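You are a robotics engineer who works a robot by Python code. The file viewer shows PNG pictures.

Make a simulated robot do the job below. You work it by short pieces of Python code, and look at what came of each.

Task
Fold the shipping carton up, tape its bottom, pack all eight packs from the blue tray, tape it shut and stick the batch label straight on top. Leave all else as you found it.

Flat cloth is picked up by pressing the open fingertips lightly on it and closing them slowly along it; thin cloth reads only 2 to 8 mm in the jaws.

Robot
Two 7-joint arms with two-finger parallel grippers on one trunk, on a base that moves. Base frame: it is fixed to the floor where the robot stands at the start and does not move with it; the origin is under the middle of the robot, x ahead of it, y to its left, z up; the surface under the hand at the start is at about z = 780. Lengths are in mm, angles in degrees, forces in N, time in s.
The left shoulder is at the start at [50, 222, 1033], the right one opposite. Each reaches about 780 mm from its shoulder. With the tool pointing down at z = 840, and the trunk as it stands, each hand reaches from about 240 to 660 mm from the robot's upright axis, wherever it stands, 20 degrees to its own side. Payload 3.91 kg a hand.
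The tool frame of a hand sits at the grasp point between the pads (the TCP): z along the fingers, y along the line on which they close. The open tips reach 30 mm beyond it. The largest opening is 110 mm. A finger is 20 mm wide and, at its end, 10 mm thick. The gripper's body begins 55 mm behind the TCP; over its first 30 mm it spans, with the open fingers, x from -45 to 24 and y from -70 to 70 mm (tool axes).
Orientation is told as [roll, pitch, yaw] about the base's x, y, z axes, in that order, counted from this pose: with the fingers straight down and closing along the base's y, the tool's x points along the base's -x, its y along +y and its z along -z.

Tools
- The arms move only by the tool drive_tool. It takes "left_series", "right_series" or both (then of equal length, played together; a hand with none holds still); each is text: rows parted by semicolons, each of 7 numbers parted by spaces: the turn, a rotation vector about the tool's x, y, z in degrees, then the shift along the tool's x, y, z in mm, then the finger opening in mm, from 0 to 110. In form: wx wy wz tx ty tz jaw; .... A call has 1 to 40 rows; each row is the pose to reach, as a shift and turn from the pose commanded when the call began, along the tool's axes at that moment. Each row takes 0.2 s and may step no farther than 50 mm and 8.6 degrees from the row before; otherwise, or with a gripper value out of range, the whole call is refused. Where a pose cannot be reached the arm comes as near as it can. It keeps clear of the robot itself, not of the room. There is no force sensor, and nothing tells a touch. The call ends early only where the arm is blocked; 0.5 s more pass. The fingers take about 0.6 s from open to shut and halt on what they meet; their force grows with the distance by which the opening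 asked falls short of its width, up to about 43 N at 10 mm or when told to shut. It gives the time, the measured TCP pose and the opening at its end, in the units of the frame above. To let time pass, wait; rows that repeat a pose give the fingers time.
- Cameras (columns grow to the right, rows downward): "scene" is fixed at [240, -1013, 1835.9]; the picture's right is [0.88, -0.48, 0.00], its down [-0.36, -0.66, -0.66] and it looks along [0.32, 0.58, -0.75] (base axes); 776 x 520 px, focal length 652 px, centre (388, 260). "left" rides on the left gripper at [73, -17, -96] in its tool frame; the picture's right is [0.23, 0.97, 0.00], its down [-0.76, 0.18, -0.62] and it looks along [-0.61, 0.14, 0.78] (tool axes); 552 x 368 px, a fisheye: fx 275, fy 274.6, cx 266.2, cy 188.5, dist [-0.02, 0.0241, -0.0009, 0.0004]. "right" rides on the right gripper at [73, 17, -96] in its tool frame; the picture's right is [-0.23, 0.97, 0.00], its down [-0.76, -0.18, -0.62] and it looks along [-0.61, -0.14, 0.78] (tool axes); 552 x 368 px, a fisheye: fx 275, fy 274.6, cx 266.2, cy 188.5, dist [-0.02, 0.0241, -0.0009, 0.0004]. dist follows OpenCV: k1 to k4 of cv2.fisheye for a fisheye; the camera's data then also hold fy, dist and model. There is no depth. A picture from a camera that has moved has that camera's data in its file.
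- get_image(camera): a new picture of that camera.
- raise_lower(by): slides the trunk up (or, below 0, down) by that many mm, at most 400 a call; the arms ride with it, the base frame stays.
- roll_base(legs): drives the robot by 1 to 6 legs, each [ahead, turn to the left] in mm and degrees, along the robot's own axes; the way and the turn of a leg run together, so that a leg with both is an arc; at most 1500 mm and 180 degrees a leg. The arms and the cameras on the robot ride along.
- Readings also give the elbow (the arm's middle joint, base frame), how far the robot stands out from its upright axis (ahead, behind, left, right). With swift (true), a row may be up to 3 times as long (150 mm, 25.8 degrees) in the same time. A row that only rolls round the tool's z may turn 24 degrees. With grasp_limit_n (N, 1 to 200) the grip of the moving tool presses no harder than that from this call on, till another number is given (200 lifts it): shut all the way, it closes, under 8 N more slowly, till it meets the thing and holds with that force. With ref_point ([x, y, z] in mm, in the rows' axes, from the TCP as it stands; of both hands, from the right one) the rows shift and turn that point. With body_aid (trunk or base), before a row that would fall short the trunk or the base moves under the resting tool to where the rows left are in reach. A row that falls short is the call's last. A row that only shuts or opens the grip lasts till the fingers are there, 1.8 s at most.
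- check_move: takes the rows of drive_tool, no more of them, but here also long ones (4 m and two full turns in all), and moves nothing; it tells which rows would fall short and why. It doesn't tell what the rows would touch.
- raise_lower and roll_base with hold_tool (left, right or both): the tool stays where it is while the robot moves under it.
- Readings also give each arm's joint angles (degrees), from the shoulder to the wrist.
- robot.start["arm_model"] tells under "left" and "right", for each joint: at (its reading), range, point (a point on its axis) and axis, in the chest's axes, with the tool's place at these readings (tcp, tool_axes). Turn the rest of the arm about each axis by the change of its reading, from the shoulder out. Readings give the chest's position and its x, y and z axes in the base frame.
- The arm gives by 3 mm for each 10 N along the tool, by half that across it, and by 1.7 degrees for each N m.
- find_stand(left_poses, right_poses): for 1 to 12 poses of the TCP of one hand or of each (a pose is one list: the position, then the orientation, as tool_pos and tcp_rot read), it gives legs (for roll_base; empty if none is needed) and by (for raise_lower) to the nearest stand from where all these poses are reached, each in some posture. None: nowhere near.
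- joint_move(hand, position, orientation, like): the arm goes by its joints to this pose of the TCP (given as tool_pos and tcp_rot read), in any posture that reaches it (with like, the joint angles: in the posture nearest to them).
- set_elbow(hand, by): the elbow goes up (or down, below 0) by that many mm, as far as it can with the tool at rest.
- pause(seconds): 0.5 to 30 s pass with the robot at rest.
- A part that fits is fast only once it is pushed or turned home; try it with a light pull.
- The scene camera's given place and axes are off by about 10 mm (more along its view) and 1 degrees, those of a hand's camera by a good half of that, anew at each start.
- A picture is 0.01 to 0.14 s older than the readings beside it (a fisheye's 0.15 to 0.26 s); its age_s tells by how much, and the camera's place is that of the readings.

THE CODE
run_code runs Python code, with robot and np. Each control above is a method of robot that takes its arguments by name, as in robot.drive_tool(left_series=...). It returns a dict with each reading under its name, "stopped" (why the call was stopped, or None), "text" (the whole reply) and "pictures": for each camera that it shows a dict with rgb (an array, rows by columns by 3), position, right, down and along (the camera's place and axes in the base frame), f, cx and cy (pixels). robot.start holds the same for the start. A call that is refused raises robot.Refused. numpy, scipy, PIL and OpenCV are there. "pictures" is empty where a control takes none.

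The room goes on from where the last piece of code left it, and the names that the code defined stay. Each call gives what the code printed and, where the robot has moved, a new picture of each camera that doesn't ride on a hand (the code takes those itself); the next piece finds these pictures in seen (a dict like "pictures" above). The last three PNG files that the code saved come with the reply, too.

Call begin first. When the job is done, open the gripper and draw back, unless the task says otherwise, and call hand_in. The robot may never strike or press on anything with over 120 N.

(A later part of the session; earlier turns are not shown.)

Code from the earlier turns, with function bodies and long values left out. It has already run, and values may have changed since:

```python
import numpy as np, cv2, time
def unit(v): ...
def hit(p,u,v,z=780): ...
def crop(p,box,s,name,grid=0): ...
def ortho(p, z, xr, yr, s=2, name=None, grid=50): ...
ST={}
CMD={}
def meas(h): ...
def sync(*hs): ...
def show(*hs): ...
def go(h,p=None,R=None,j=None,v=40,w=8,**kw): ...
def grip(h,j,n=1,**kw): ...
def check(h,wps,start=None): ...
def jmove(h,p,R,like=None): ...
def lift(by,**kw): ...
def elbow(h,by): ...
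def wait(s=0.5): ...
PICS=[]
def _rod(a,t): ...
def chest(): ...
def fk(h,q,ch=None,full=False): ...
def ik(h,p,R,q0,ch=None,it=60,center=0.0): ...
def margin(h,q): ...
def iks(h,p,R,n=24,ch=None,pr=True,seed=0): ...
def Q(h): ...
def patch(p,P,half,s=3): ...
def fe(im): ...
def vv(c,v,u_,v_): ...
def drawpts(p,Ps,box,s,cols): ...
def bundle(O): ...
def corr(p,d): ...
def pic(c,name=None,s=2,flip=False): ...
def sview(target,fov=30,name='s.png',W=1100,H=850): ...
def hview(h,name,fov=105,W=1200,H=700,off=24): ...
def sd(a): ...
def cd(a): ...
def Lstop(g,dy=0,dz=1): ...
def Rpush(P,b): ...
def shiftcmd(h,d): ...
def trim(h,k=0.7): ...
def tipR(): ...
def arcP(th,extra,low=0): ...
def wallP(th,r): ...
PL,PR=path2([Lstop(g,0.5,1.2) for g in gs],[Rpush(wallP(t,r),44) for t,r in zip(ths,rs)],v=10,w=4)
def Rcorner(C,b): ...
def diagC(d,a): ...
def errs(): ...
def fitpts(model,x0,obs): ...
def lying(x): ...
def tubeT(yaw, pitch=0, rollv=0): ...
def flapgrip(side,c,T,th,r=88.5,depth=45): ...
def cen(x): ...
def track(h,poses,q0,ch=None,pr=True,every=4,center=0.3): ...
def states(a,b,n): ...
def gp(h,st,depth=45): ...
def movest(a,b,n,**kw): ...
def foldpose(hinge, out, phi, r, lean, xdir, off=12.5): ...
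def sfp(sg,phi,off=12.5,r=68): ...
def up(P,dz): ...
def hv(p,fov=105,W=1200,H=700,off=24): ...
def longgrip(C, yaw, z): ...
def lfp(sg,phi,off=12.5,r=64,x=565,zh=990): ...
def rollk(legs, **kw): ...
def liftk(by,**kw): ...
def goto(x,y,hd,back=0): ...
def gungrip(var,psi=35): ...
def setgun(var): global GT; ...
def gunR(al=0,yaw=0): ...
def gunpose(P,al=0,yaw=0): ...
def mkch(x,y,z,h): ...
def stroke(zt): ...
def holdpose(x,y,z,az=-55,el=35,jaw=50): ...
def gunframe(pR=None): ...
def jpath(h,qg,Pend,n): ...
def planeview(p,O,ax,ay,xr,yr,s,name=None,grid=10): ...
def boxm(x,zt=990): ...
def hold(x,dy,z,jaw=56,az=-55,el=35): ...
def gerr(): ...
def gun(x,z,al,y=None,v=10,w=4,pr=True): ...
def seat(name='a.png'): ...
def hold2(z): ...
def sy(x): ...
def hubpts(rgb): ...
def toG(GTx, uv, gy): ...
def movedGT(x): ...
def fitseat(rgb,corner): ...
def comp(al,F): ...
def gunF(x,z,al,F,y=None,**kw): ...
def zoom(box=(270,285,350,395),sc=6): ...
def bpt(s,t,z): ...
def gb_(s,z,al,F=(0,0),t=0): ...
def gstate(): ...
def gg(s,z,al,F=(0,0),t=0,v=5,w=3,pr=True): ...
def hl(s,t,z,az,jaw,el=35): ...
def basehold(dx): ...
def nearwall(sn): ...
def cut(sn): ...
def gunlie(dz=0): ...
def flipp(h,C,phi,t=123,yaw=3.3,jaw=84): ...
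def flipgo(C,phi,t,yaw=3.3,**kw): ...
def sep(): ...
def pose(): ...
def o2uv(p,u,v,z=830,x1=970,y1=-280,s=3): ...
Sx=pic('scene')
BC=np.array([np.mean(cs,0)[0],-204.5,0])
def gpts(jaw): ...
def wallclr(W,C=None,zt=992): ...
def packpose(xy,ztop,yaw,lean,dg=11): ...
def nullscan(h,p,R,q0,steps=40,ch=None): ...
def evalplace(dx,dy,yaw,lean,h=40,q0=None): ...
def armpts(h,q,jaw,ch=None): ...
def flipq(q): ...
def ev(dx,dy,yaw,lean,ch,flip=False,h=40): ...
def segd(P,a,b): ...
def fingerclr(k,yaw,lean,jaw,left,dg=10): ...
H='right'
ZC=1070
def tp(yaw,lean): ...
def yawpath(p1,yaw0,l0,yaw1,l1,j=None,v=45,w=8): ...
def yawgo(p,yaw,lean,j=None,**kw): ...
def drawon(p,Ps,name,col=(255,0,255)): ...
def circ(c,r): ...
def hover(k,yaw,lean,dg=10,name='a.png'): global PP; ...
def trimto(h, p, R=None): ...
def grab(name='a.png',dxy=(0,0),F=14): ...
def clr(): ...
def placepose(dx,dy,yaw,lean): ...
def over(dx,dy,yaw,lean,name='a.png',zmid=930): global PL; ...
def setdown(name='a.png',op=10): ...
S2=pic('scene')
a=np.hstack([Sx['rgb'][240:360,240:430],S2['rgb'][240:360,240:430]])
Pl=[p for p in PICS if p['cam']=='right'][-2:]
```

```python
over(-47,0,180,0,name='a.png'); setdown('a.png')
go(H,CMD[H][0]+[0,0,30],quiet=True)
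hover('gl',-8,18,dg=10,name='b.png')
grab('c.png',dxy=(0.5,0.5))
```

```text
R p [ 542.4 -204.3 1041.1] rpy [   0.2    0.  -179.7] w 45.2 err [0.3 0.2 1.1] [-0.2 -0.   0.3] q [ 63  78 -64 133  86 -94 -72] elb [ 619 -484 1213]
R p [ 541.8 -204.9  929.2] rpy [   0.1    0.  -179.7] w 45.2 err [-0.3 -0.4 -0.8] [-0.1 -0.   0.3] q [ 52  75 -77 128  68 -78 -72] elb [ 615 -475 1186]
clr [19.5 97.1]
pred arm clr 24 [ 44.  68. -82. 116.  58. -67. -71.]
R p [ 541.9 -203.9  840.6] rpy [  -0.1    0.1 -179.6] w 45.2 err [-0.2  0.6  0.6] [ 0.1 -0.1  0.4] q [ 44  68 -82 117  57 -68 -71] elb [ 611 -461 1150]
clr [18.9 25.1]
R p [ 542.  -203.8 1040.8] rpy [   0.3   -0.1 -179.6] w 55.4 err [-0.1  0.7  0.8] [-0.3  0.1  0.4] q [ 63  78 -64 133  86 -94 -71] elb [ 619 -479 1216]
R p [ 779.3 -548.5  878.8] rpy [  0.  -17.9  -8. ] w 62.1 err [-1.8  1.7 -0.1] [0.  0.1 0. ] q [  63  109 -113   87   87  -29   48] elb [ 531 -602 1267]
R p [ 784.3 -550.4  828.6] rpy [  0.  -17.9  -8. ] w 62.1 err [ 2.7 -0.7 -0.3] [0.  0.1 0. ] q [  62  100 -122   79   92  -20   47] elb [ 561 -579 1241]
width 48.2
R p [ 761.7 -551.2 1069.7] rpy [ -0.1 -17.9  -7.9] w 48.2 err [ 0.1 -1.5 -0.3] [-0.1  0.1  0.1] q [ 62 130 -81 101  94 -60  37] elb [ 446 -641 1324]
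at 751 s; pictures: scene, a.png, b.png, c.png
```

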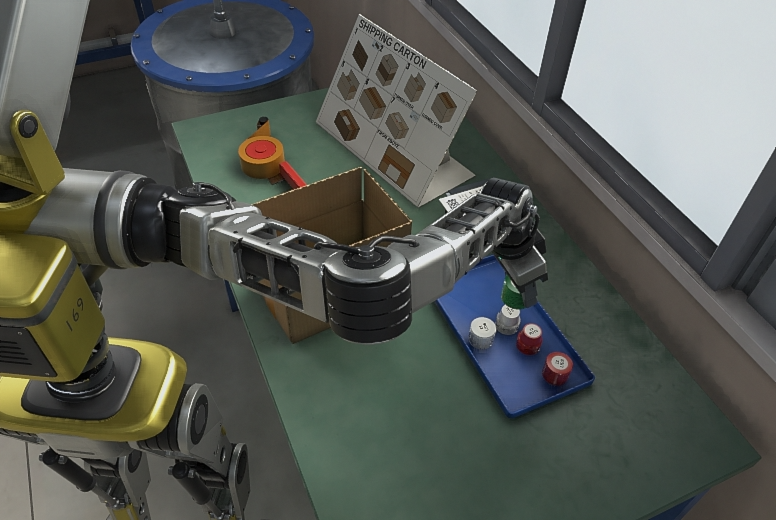

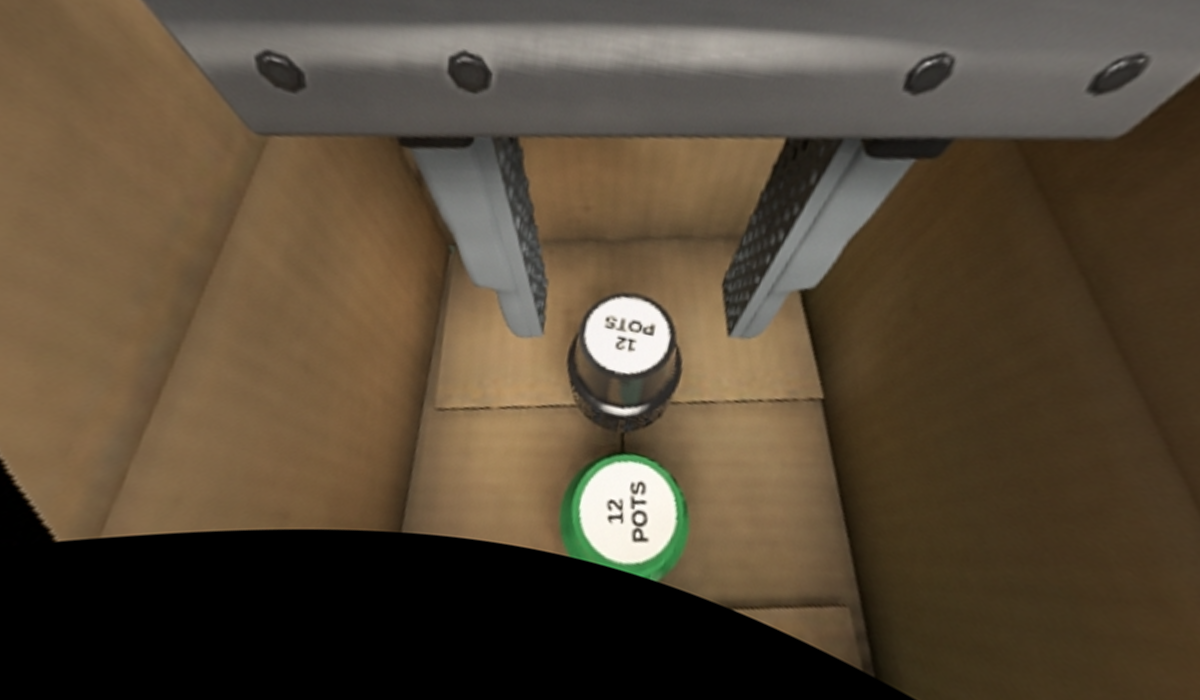

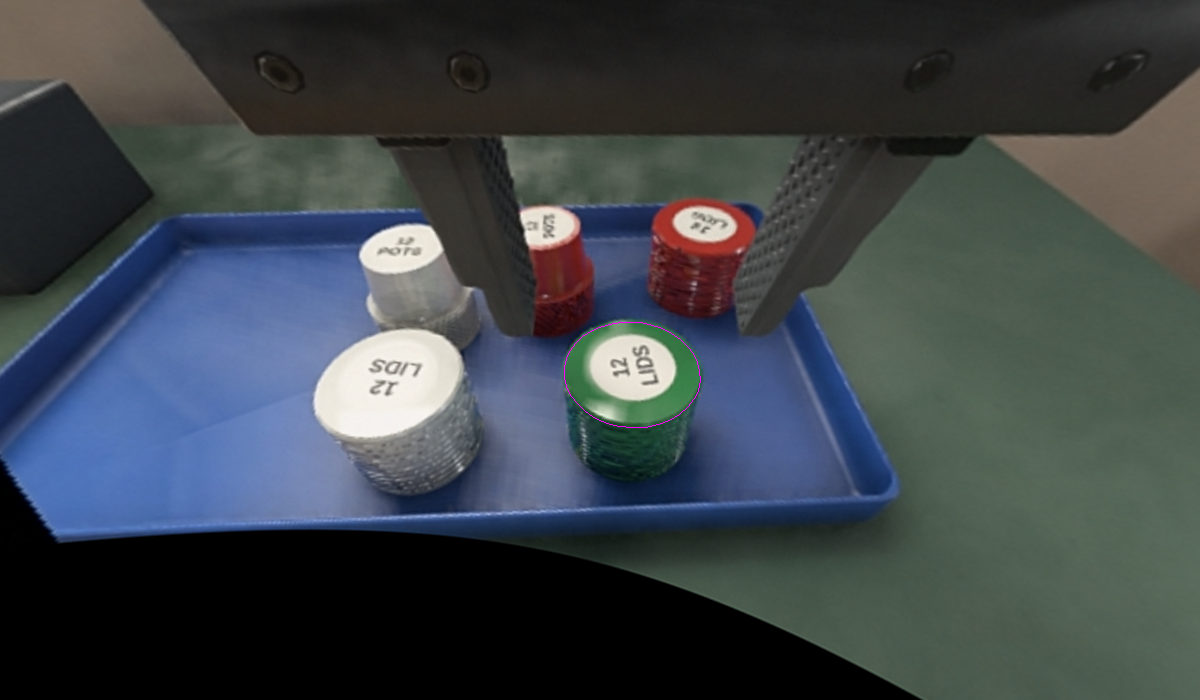

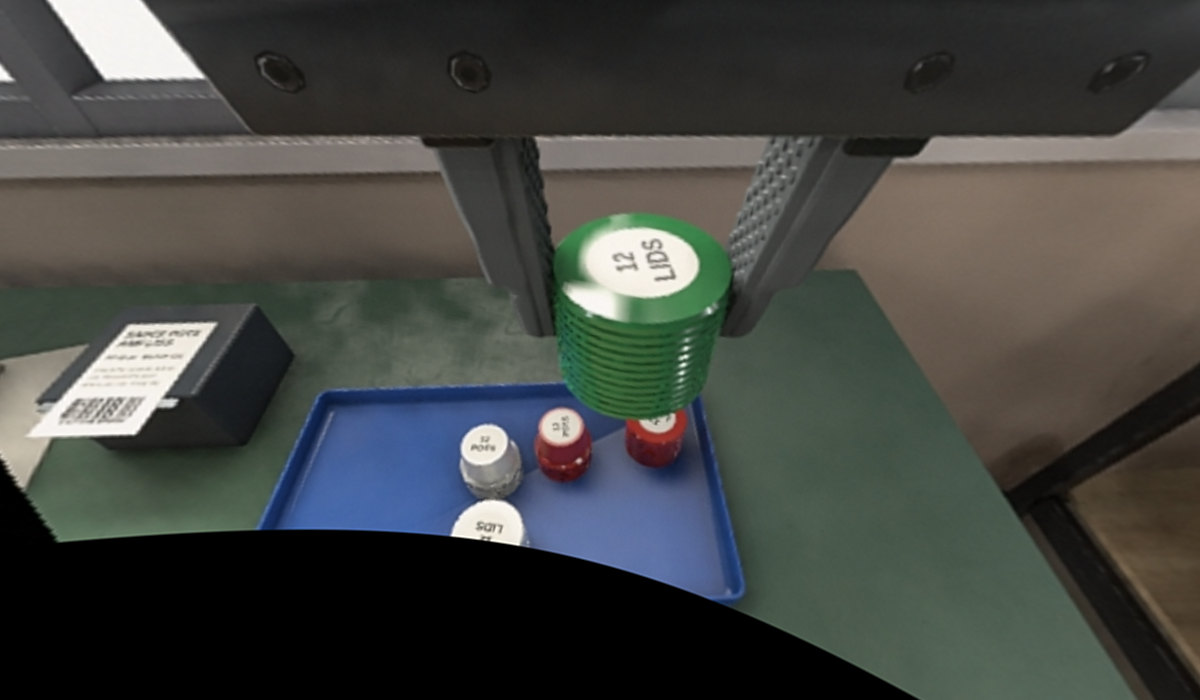

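```python
pp=[p for p in PICS if p['cam']=='right'][-3]; v=hv(pp)
kpx=hit(v,627,333,834); wall=hit(v,625,238,786); print(kpx,wall,hit(v,625,512,831.3))
xm=((kpx[0]-23.5)+wall[0])/2-BC[0]; print(xm)
over(np.clip(xm-1.5,-102,-97),0,180,18,name='a.png',zmid=900)
```

```text
[ 538.6 -202.9  834. ] [ 459.6 -200.3  786. ] [ 598.8 -204.4  831.3]
-101.70904187233134
R p [ 493.5 -205.3 1038.8] rpy [  0.2 -17.9 180. ] w 48.2 err [ 0.8 -0.8 -1.2] [-0.2 -0.1  0.1] q [ 66  79 -69 132 102 -86 -74] elb [ 617 -486 1214]
R p [ 492.6 -205.8  898.6] rpy [  0.2 -17.9 180. ] w 48.2 err [-0.1 -1.3 -1.4] [-0.2 -0.1  0.1] q [ 49  73 -79 122  82 -68 -79] elb [ 614 -472 1172]
clr [ 6.6 62.9]
at 761 s; pictures: scene, a.png
```

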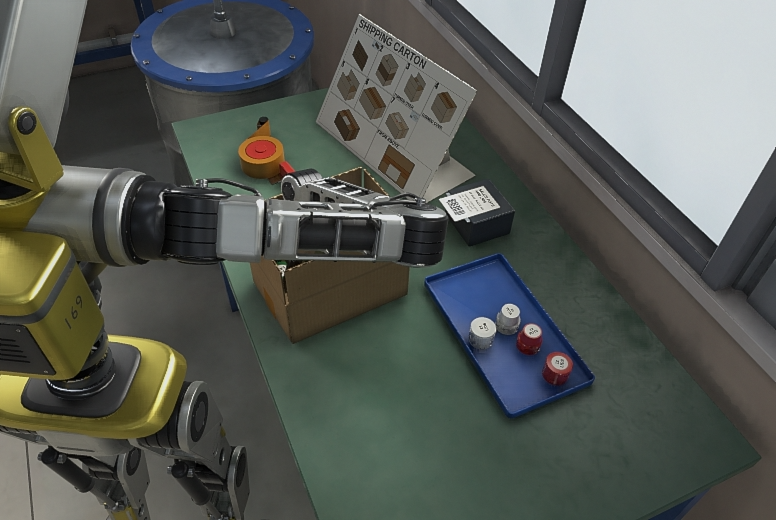

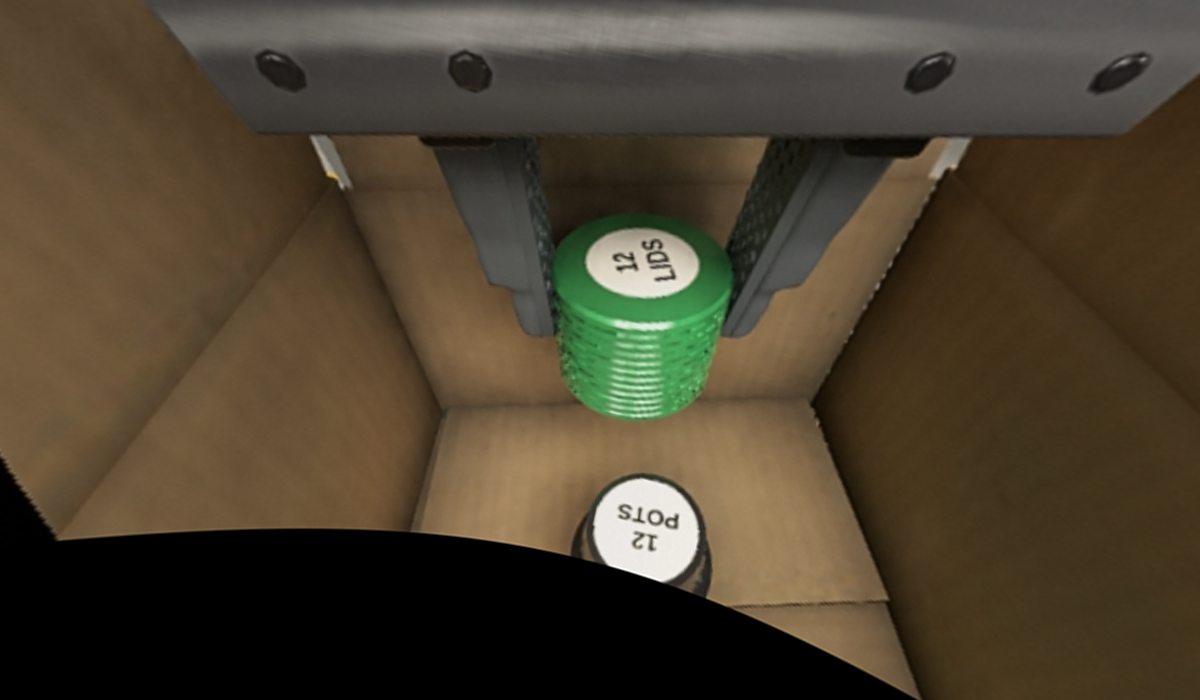

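```python
v=hv(PICS[-1]); z=meas(H)[0][2]-6.8
a=hit(v,642,262,z); b=hit(v,646,529,834); w=hit(v,630,402,786); print(a,b,w)
dx=((b[0]-23.5)+w[0])/2-a[0]; print(dx)
p,R=PL; PL=(p+[np.clip(dx,-2.5,2.5),0,0],R)
p,R=PL
go(H,p+[0,0,35],R,v=20,quiet=True); wait(0.5); v=hv(pic(H)); print(hit(v,642,262,meas(H)[0][2]-6.8),clr())
go(H,p+[0,0,8],R,v=9,quiet=True); go(H,p,R,v=4,quiet=True); show(H); print(clr())
grip(H,58,2,quiet=True); go(H,p+[1,0,45],v=15,quiet=True); wait(0.5); hview(H,'a.png')
go(H,[p[0]+6,p[1],1070],v=40)
```

```text
[ 487.  -204.6  891.8] [ 536.7 -202.7  834. ] [ 457.6 -201.8  786. ]
-1.6425274211962346
[ 485.6 -202.9  861.3] (np.float64(4.3791638433232265), np.float64(38.32528176696532))
R p [ 491.1 -204.   831.4] rpy [  0.1 -17.9 180. ] w 48.2 err [ 0.1  0.5 -1.5] [-0.1 -0.1  0. ] q [ 45  67 -85 113  77 -61 -81] elb [ 613 -451 1146]
(np.float64(4.679575301418481), np.float64(12.656281557861426))
R p [ 495.4 -205.2 1070.3] rpy [  0.1 -17.8 180. ] w 58.2 err [-1.6 -0.7  0.3] [-0.1 -0.2  0. ] q [ 68  79 -63 132 107 -91 -72] elb [ 618 -484 1220]
at 768 s; pictures: scene, a.png
```

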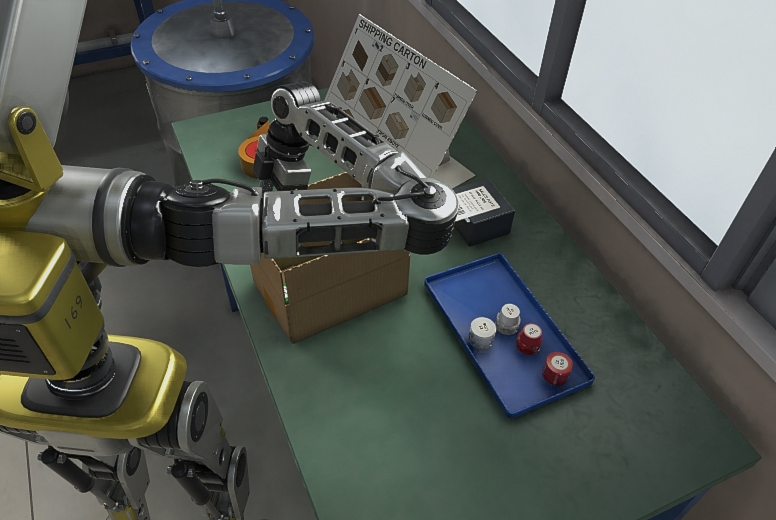

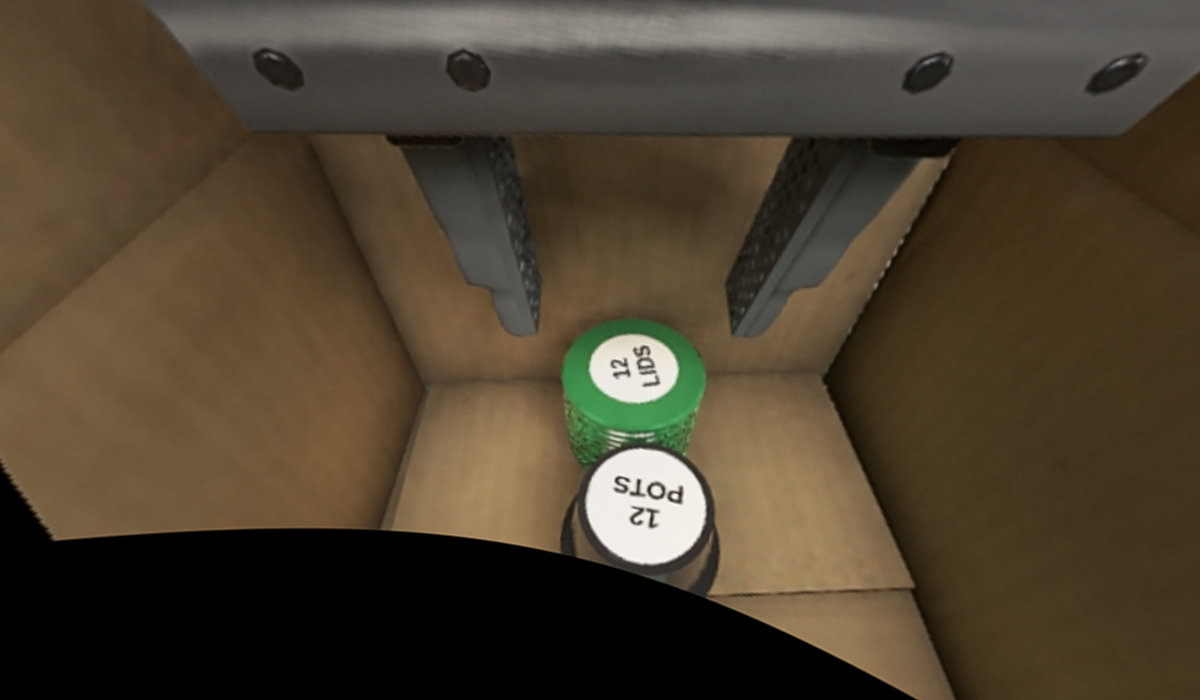

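```python
hover('wl',-3,18,dg=10,name='b.png')
grab('c.png',dxy=(0,0))
if 46<ST['right_width']<51:
    over(-50,59,90,18,name='a.png',zmid=900)
```

```text
R p [ 788.1 -464.   880.3] rpy [  0.2 -18.1  -3.1] w 60.6 err [0.2 2.3 1.4] [ 0.2 -0.1 -0. ] q [ 47 102 -95  91  77 -32  61] elb [ 560 -573 1266]
R p [ 788.7 -469.3  828.7] rpy [ -0.3 -17.7  -2.9] w 60.6 err [ 0.8 -3.  -0.2] [-0.3  0.3  0. ] q [ 44  94 -99  84  76 -25  64] elb [ 579 -553 1240]
width 48.5
R p [ 765.8 -467.7 1068.8] rpy [ -0.3 -18.   -3. ] w 48.5 err [-2.1 -1.4 -1.2] [-0.3  0.  -0.1] q [ 54 124 -72 107  91 -59  48] elb [ 481 -622 1336]
R p [ 537.2 -149.5 1038.7] rpy [  0.  -17.8  89.9] w 48.5 err [-1.9  1.6 -1.3] [-0.2  0.  -0.1] q [ 52  78 -55 135  77 -77  20] elb [ 611 -485 1201]
R p [ 538.2 -147.8  899.3] rpy [ -0.1 -17.8  89.9] w 48.5 err [-0.9  3.3 -0.7] [-0.2 -0.1 -0.1] q [ 36  71 -66 124  55 -60  20] elb [ 605 -477 1157]
clr [ 5.8 59.3]
at 787 s; pictures: scene, b.png, c.png, a.png
```

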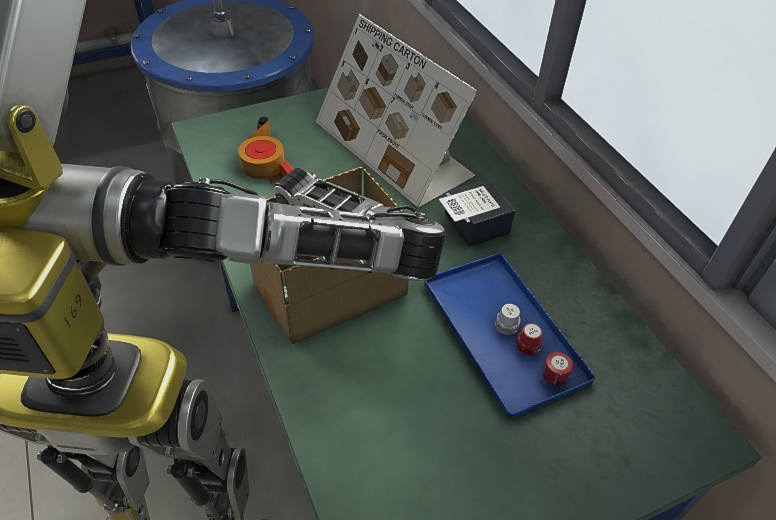

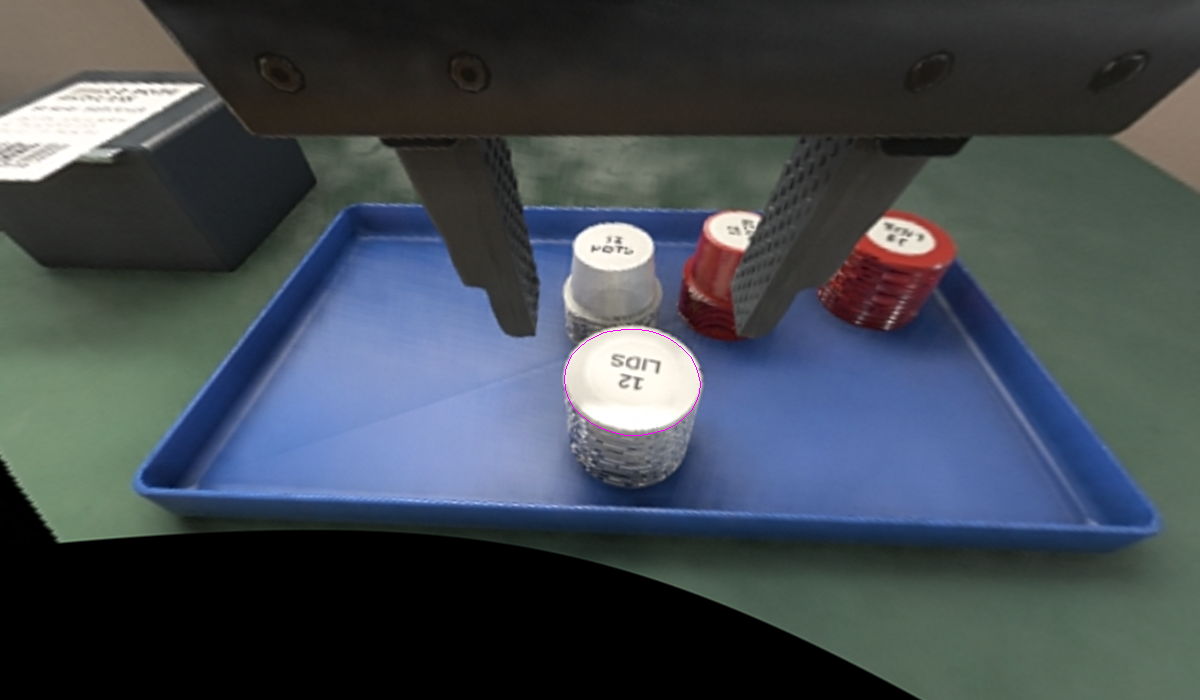

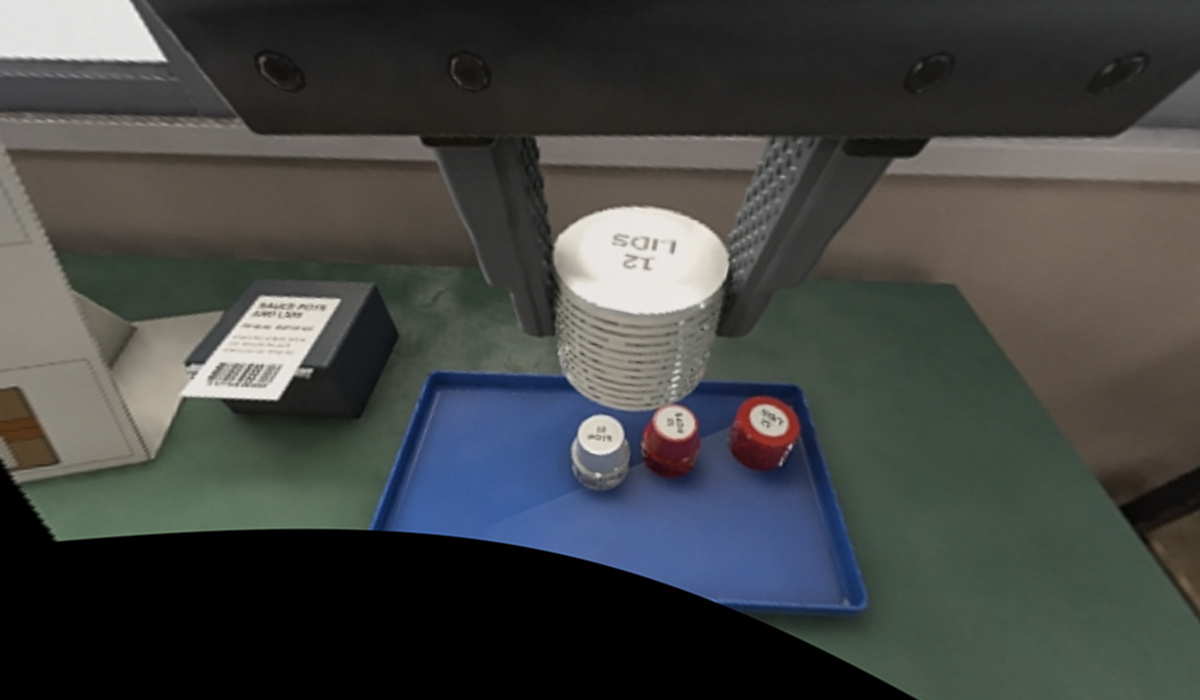

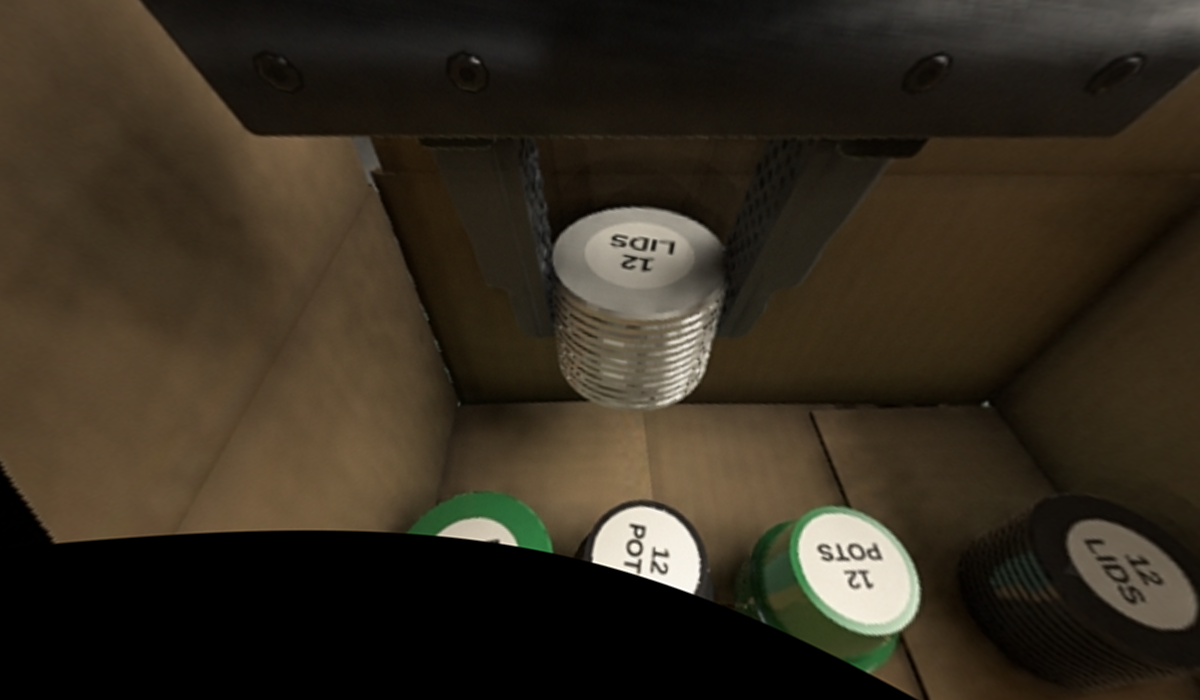

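```python
def setdown(name='a.png',op=10):
    p,R=PL
    def pred():
        q,e=ik(H,p,R,Q(H)); return wallclr(armpts(H,q,60)[1])[0].min()
    c=pred(); print('pred arm clr %.0f'%c)
    if c<12: elbow(H,45 if c>2 else 70)
    sync(H); go(H,p+[0,0,35],R,v=25,quiet=True); c=pred(); print('pred arm clr %.0f'%c)
    if c<12:
        elbow(H,40); c=pred(); print('pred arm clr %.0f'%c)
        if c<8: print('not lowered'); return False
    wait(0.5); trim(H,0.6); go(H,p+[0,0,8],R,v=12,quiet=True); go(H,p,R,v=4,quiet=True); show(H); print('clr',np.round(clr(),1))
    w=ST['right_width']; grip(H,w+op,2,quiet=True)
    go(H,p+[0,0,45],v=15,quiet=True); wait(0.5); hview(H,name)
    go(H,np.array([p[0],p[1],ZC])-3*unit(np.r_[R[:2,2],0]+1e-6),v=40,quiet=True); show(H); return True
if setdown('a.png'):
    hover('wp',-58,18,dg=12,name='b.png')
```

```text
pred arm clr 6
None
R p [ 538.4 -147.6  899.4] rpy [  0.  -17.8  89.9] w 48.5 err [-0.7  3.5 -0.6] [-0.2  0.  -0.1] q [  69   72 -103  124   56  -51   28] elb [ 620 -453 1198]
pred arm clr 18
R p [ 539.1 -150.8  833.5] rpy [  0.  -17.7  90. ] w 48.5 err [0.  0.3 0.6] [-0.3  0.   0. ] q [  66   67 -110  116   48  -43   32] elb [ 625 -433 1177]
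clr [ 9.1 21. ]
R p [ 538.1 -154.9 1072.5] rpy [  0.  -17.7  90. ] w 58.1 err [-1.  -0.8  2.5] [-0.3  0.   0. ] q [ 89  81 -87 136  86 -75  20] elb [ 614 -492 1244]
R p [ 858.  -459.6  884.9] rpy [ -0.1 -18.  -57.7] w 58.1 err [ 1.9  0.2 -0.2] [-0.1  0.1  0.3] q [  67   85 -102   64   84  -59   98] elb [ 602 -519 1214]
at 801 s; pictures: scene, a.png, b.png
```

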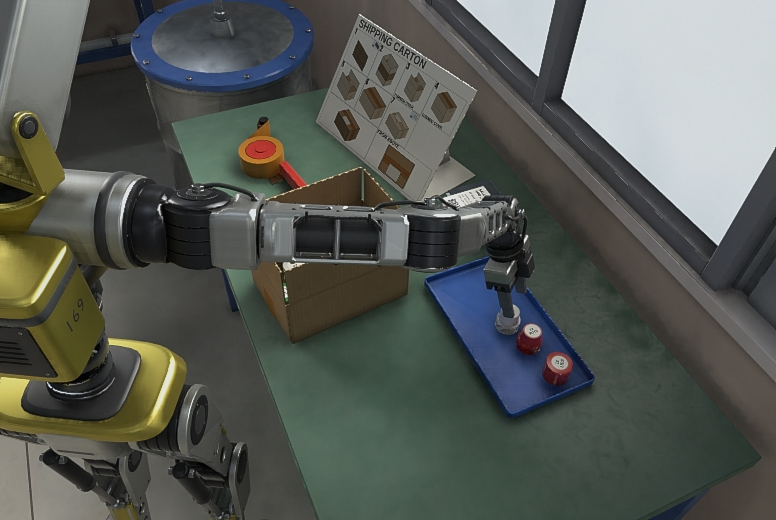

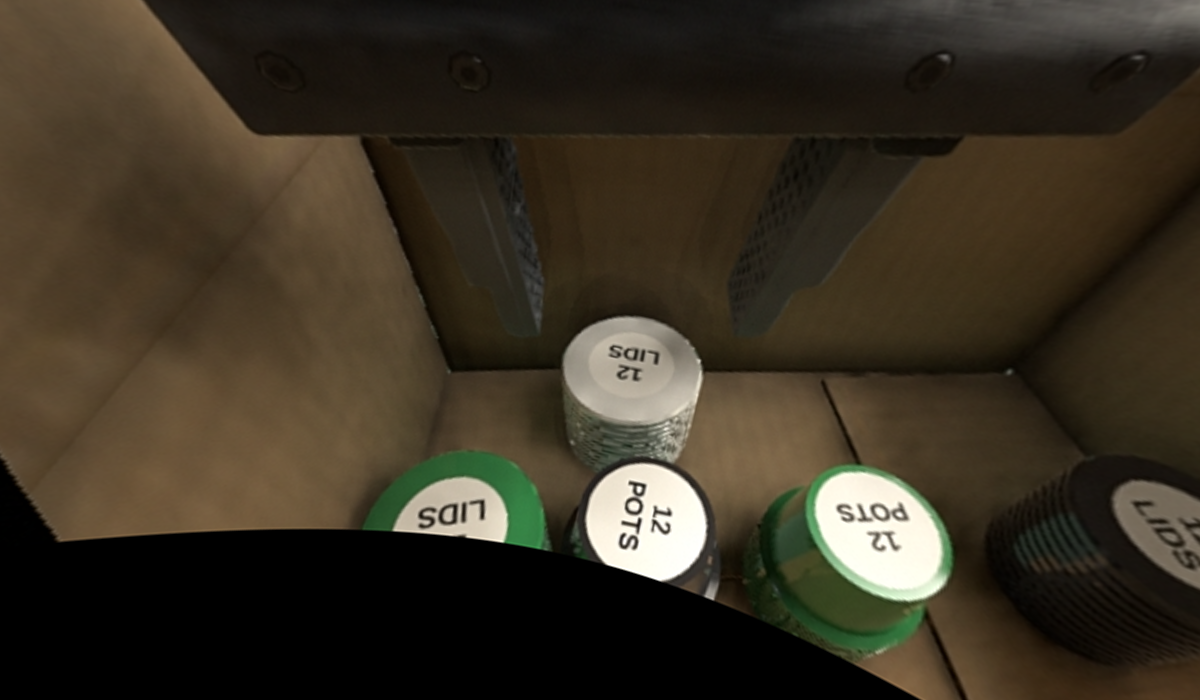

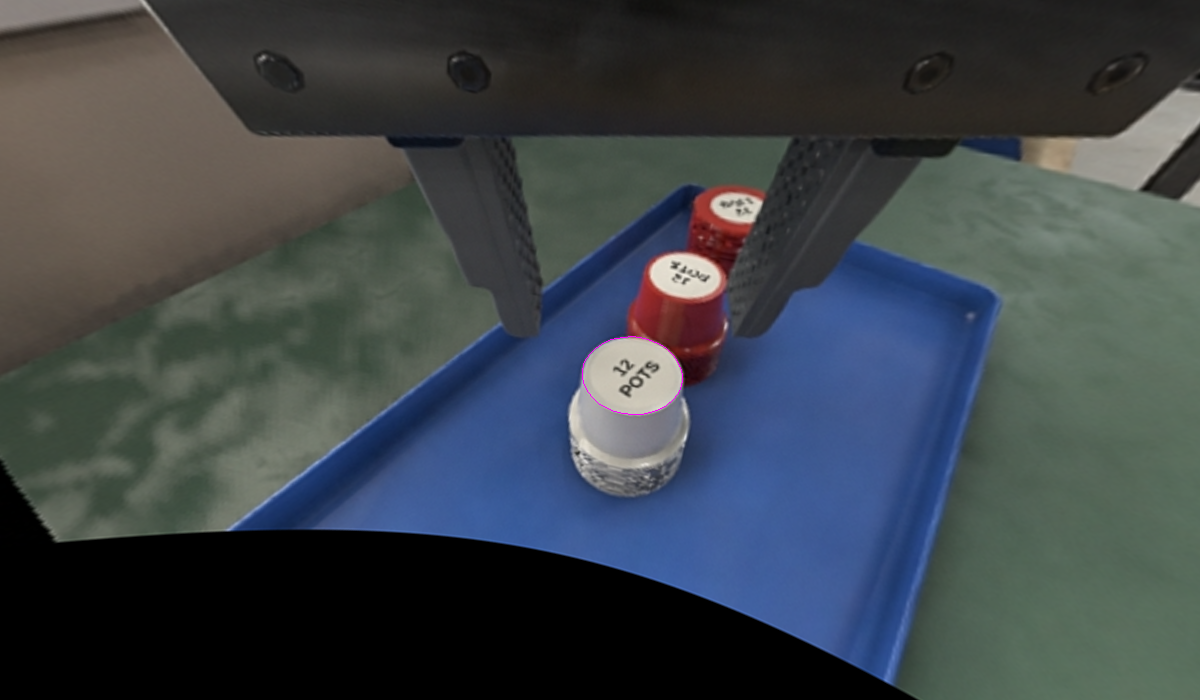

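```python
print(fingerclr('wp',-58,18,58,['rp','rl'],12))
grab('c.png',dxy=(0,0))
if 43<ST['right_width']<50:
    over(50,58,90,18,name='b.png',zmid=900); setdown('a.png')
```

```text
(np.float64(17.363368119890566), np.float64(47.18390672043622))
R p [ 855.2 -460.4  835.6] rpy [ -0.1 -17.9 -58.2] w 58.1 err [-0.9 -0.6  0.5] [ 0.   0.1 -0.2] q [  60   79 -104   57   89  -52   98] elb [ 612 -492 1188]
width 46.0
R p [ 836.5 -459.6 1073.3] rpy [ -0.1 -18.  -58.3] w 46.0 err [0.4 0.2 3.3] [-0.1  0.1 -0.3] q [ 79  99 -77  82  74 -94  95] elb [ 565 -572 1242]
R p [ 639.  -152.8 1041. ] rpy [  0.  -17.9  90.3] w 46.0 err [-0.1 -0.7  1. ] [-0.1 -0.   0.3] q [ 71  82 -72 116  88 -73  -2] elb [ 608 -497 1216]
R p [ 641.1 -149.4  900.2] rpy [  0.  -17.9  90.3] w 45.5 err [2.  2.7 0.2] [-0.1 -0.   0.3] q [ 56  76 -80 108  75 -52  -2] elb [ 615 -474 1184]
clr [ 6.6 64. ]
pred arm clr 17
pred arm clr 16
R p [ 639.6 -153.2  839.4] rpy [ -0.1 -18.2  89.9] w 45.5 err [ 0.5 -1.1  0.3] [ 0.2 -0.1 -0.1] q [ 50  71 -83 101  70 -44  -1] elb [ 613 -464 1162]
clr [ 8.7 15.4]
R p [ 637.4 -156.4 1072.1] rpy [ -0.1 -18.2  89.9] w 55.7 err [-1.7 -1.3  2.1] [ 0.2 -0.1 -0.1] q [ 69  83 -63 117  91 -78  -2] elb [ 611 -500 1221]
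at 821 s; pictures: scene, c.png, b.png, a.png
```

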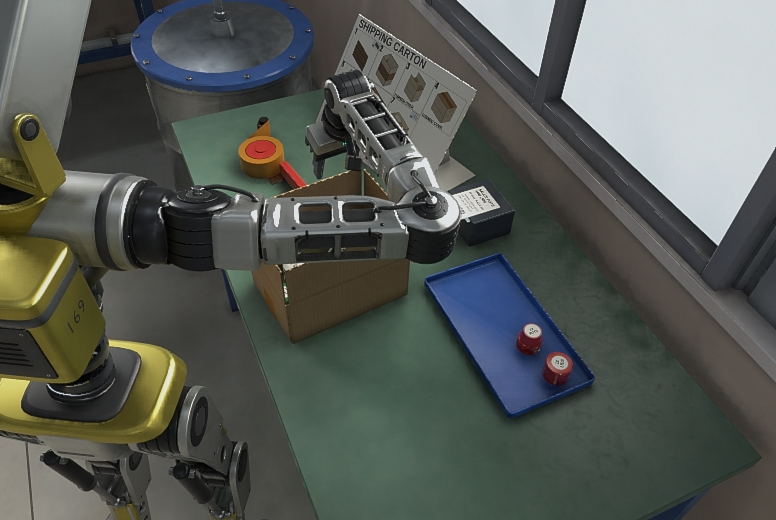

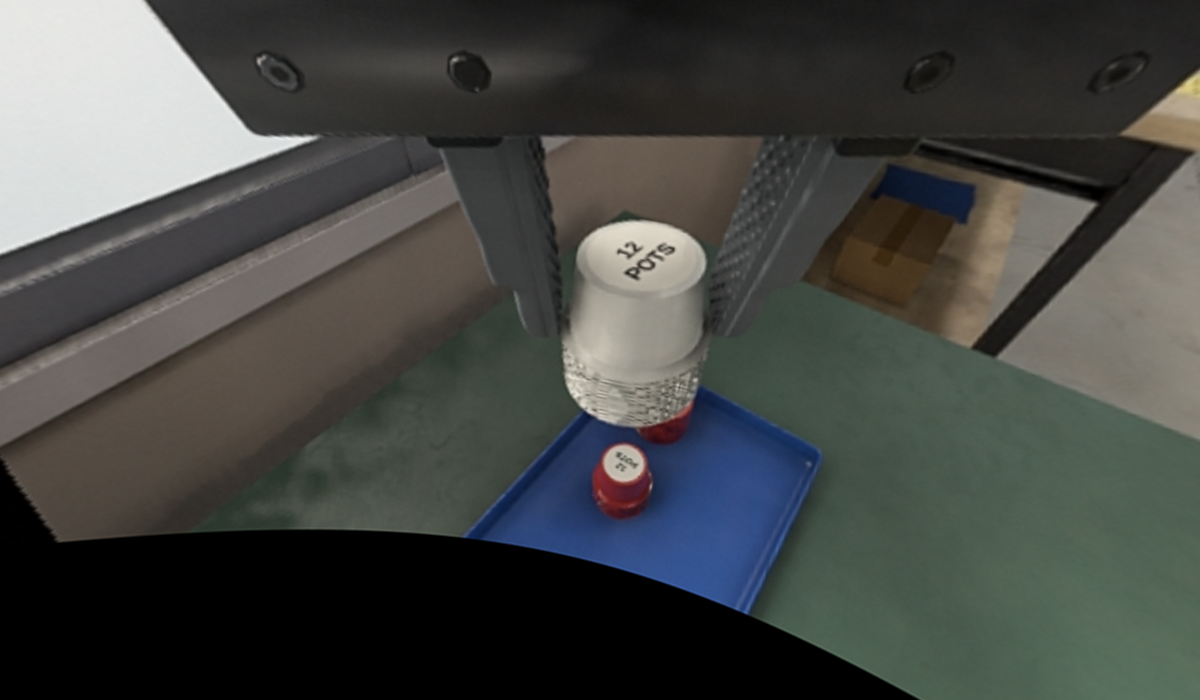

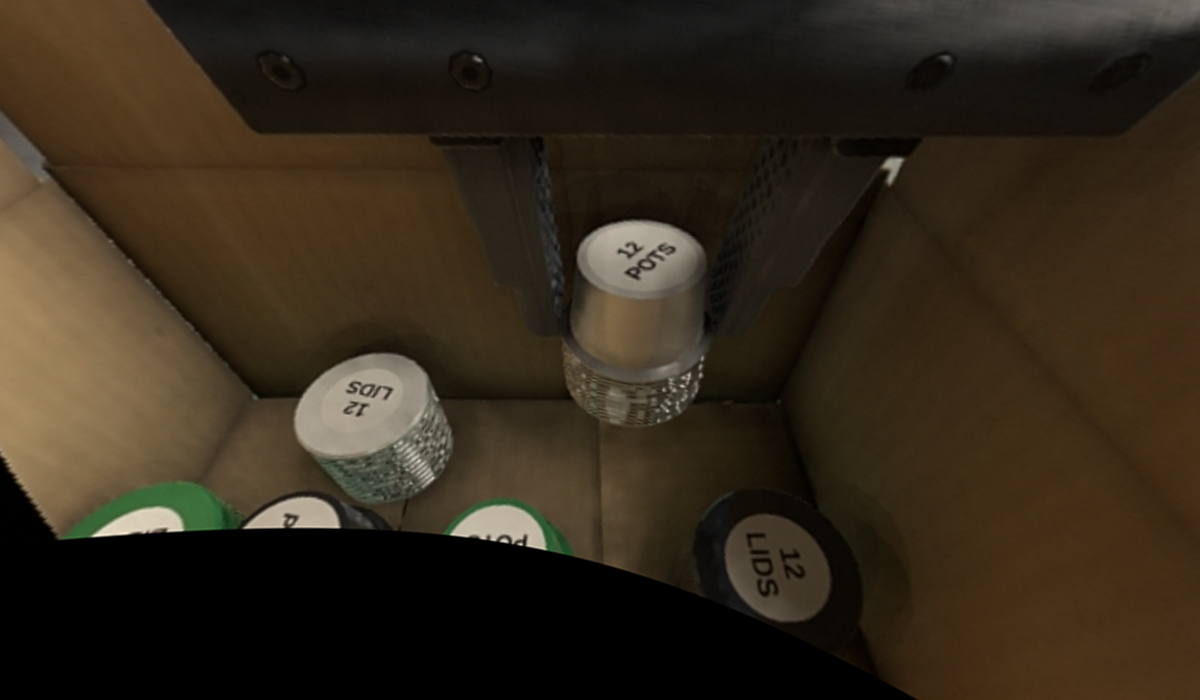

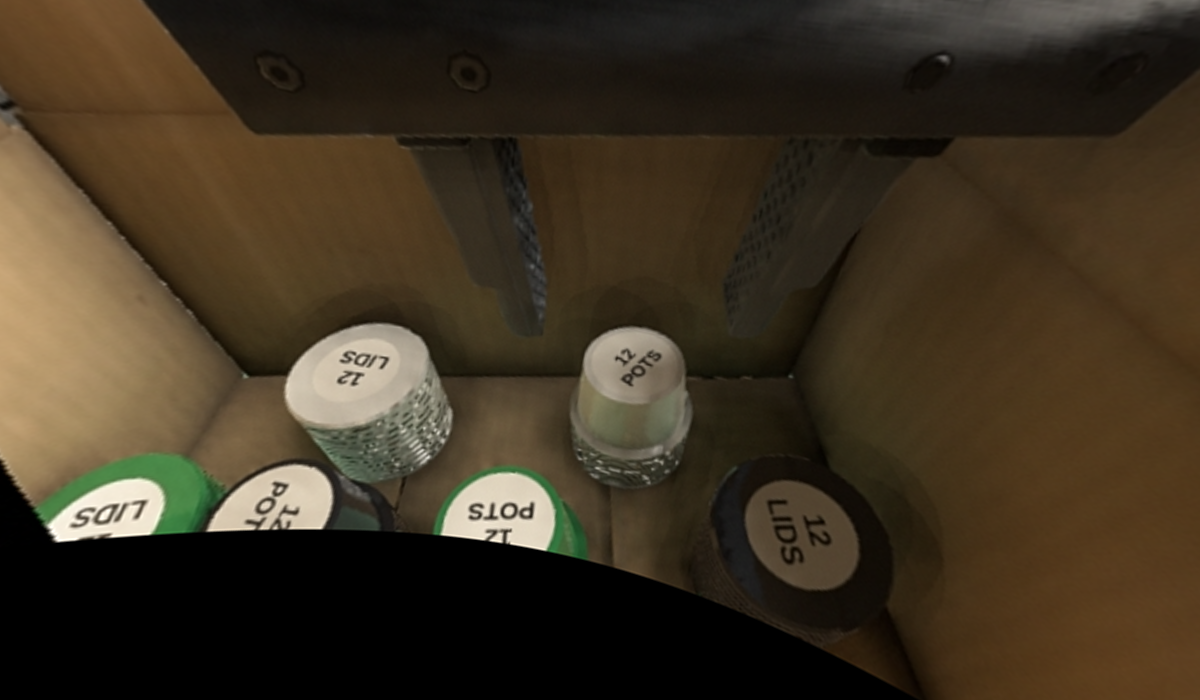

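```python
yawgo([690,-470,1120],-50,18,58); print(Q(H))
qf=flipq(Q(H)); print(qf)
try:
    jmove(H,CMD[H][0],CMD[H][1],like=qf)
except Exception as e: print(e)
print(fingerclr('rp',-50,18,58,['rl'],12))
```

```text
R p [ 689.  -472.6 1118.7] rpy [  0.1 -17.8 -50.3] w 57.1 err [-1.  -2.6 -1.3] [ 0.2  0.1 -0.3] q [ 74 125 -68 121  85 -96 102] elb [ 462 -648 1287]
[ 73.5 124.8 -68.1 120.6  84.7 -96.  101.6]
[ 73.5 124.8 -68.1 120.6 -95.3  96.  -78.4]
R p [ 689.9 -469.8 1119.6] rpy [  0.  -18.  -50.4] w 57.1 err [0. 0. 0.] [0. 0. 0.] q [ 73 124 -66 120 -95  97 -78] elb [ 466 -642 1284]
(np.float64(25.82222953539477), np.float64(37.72412901671346))
at 832 s; pictures: scene
```

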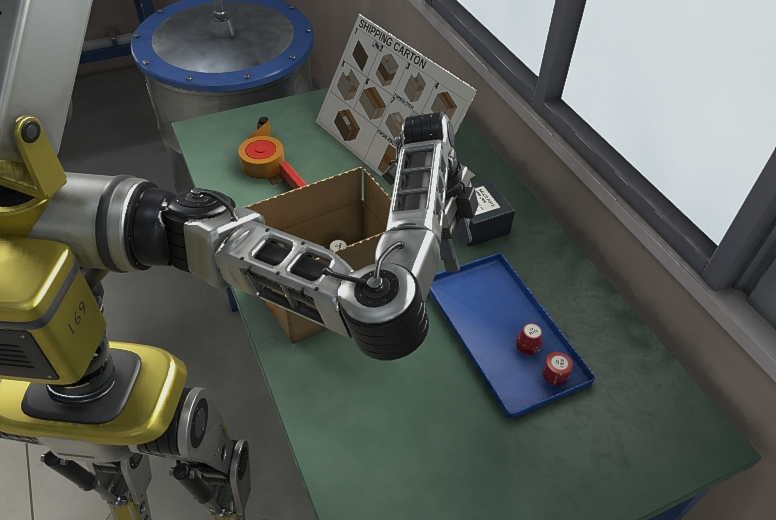

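```python
hover('rp',-50,18,dg=12,name='b.png')
grab('c.png',dxy=(0,0))
p,R=placepose(-50,-57,-90,18)
check(H,[([p[0],p[1],ZC],R),(p,R)])
print(ik(H,np.array([p[0],p[1],ZC]),R,Q(H)))
```

```text
R p [ 863.3 -519.6  885. ] rpy [  0.1 -17.9 -49.9] w 57.1 err [-0.2 -0.3 -0.1] [ 0.1 -0.   0.1] q [ 53  90 -92  62 -90  52 -98] elb [ 590 -537 1220]
R p [ 862.  -519.6  835.8] rpy [  0.1 -17.9 -49.9] w 57.1 err [-1.5 -0.3  0.7] [ 0.1 -0.   0.1] q [  51   83 -100   54  -83   44 -100] elb [ 600 -515 1196]
width 45.9
R p [ 845.4 -516.7 1072.9] rpy [ -0.2 -18.  -49.7] w 45.9 err [1.9 2.6 2.9] [-0.1  0.1  0.2] q [  66  106  -71   78 -101   84 -101] elb [ 545 -589 1265]
every row is in reach
(array([ 74. ,  76.7, -68. , 133.1, -81.5, 113.9,  22.4]), np.float64(0.00293750893159443))
at 841 s; pictures: scene, b.png, c.png
```

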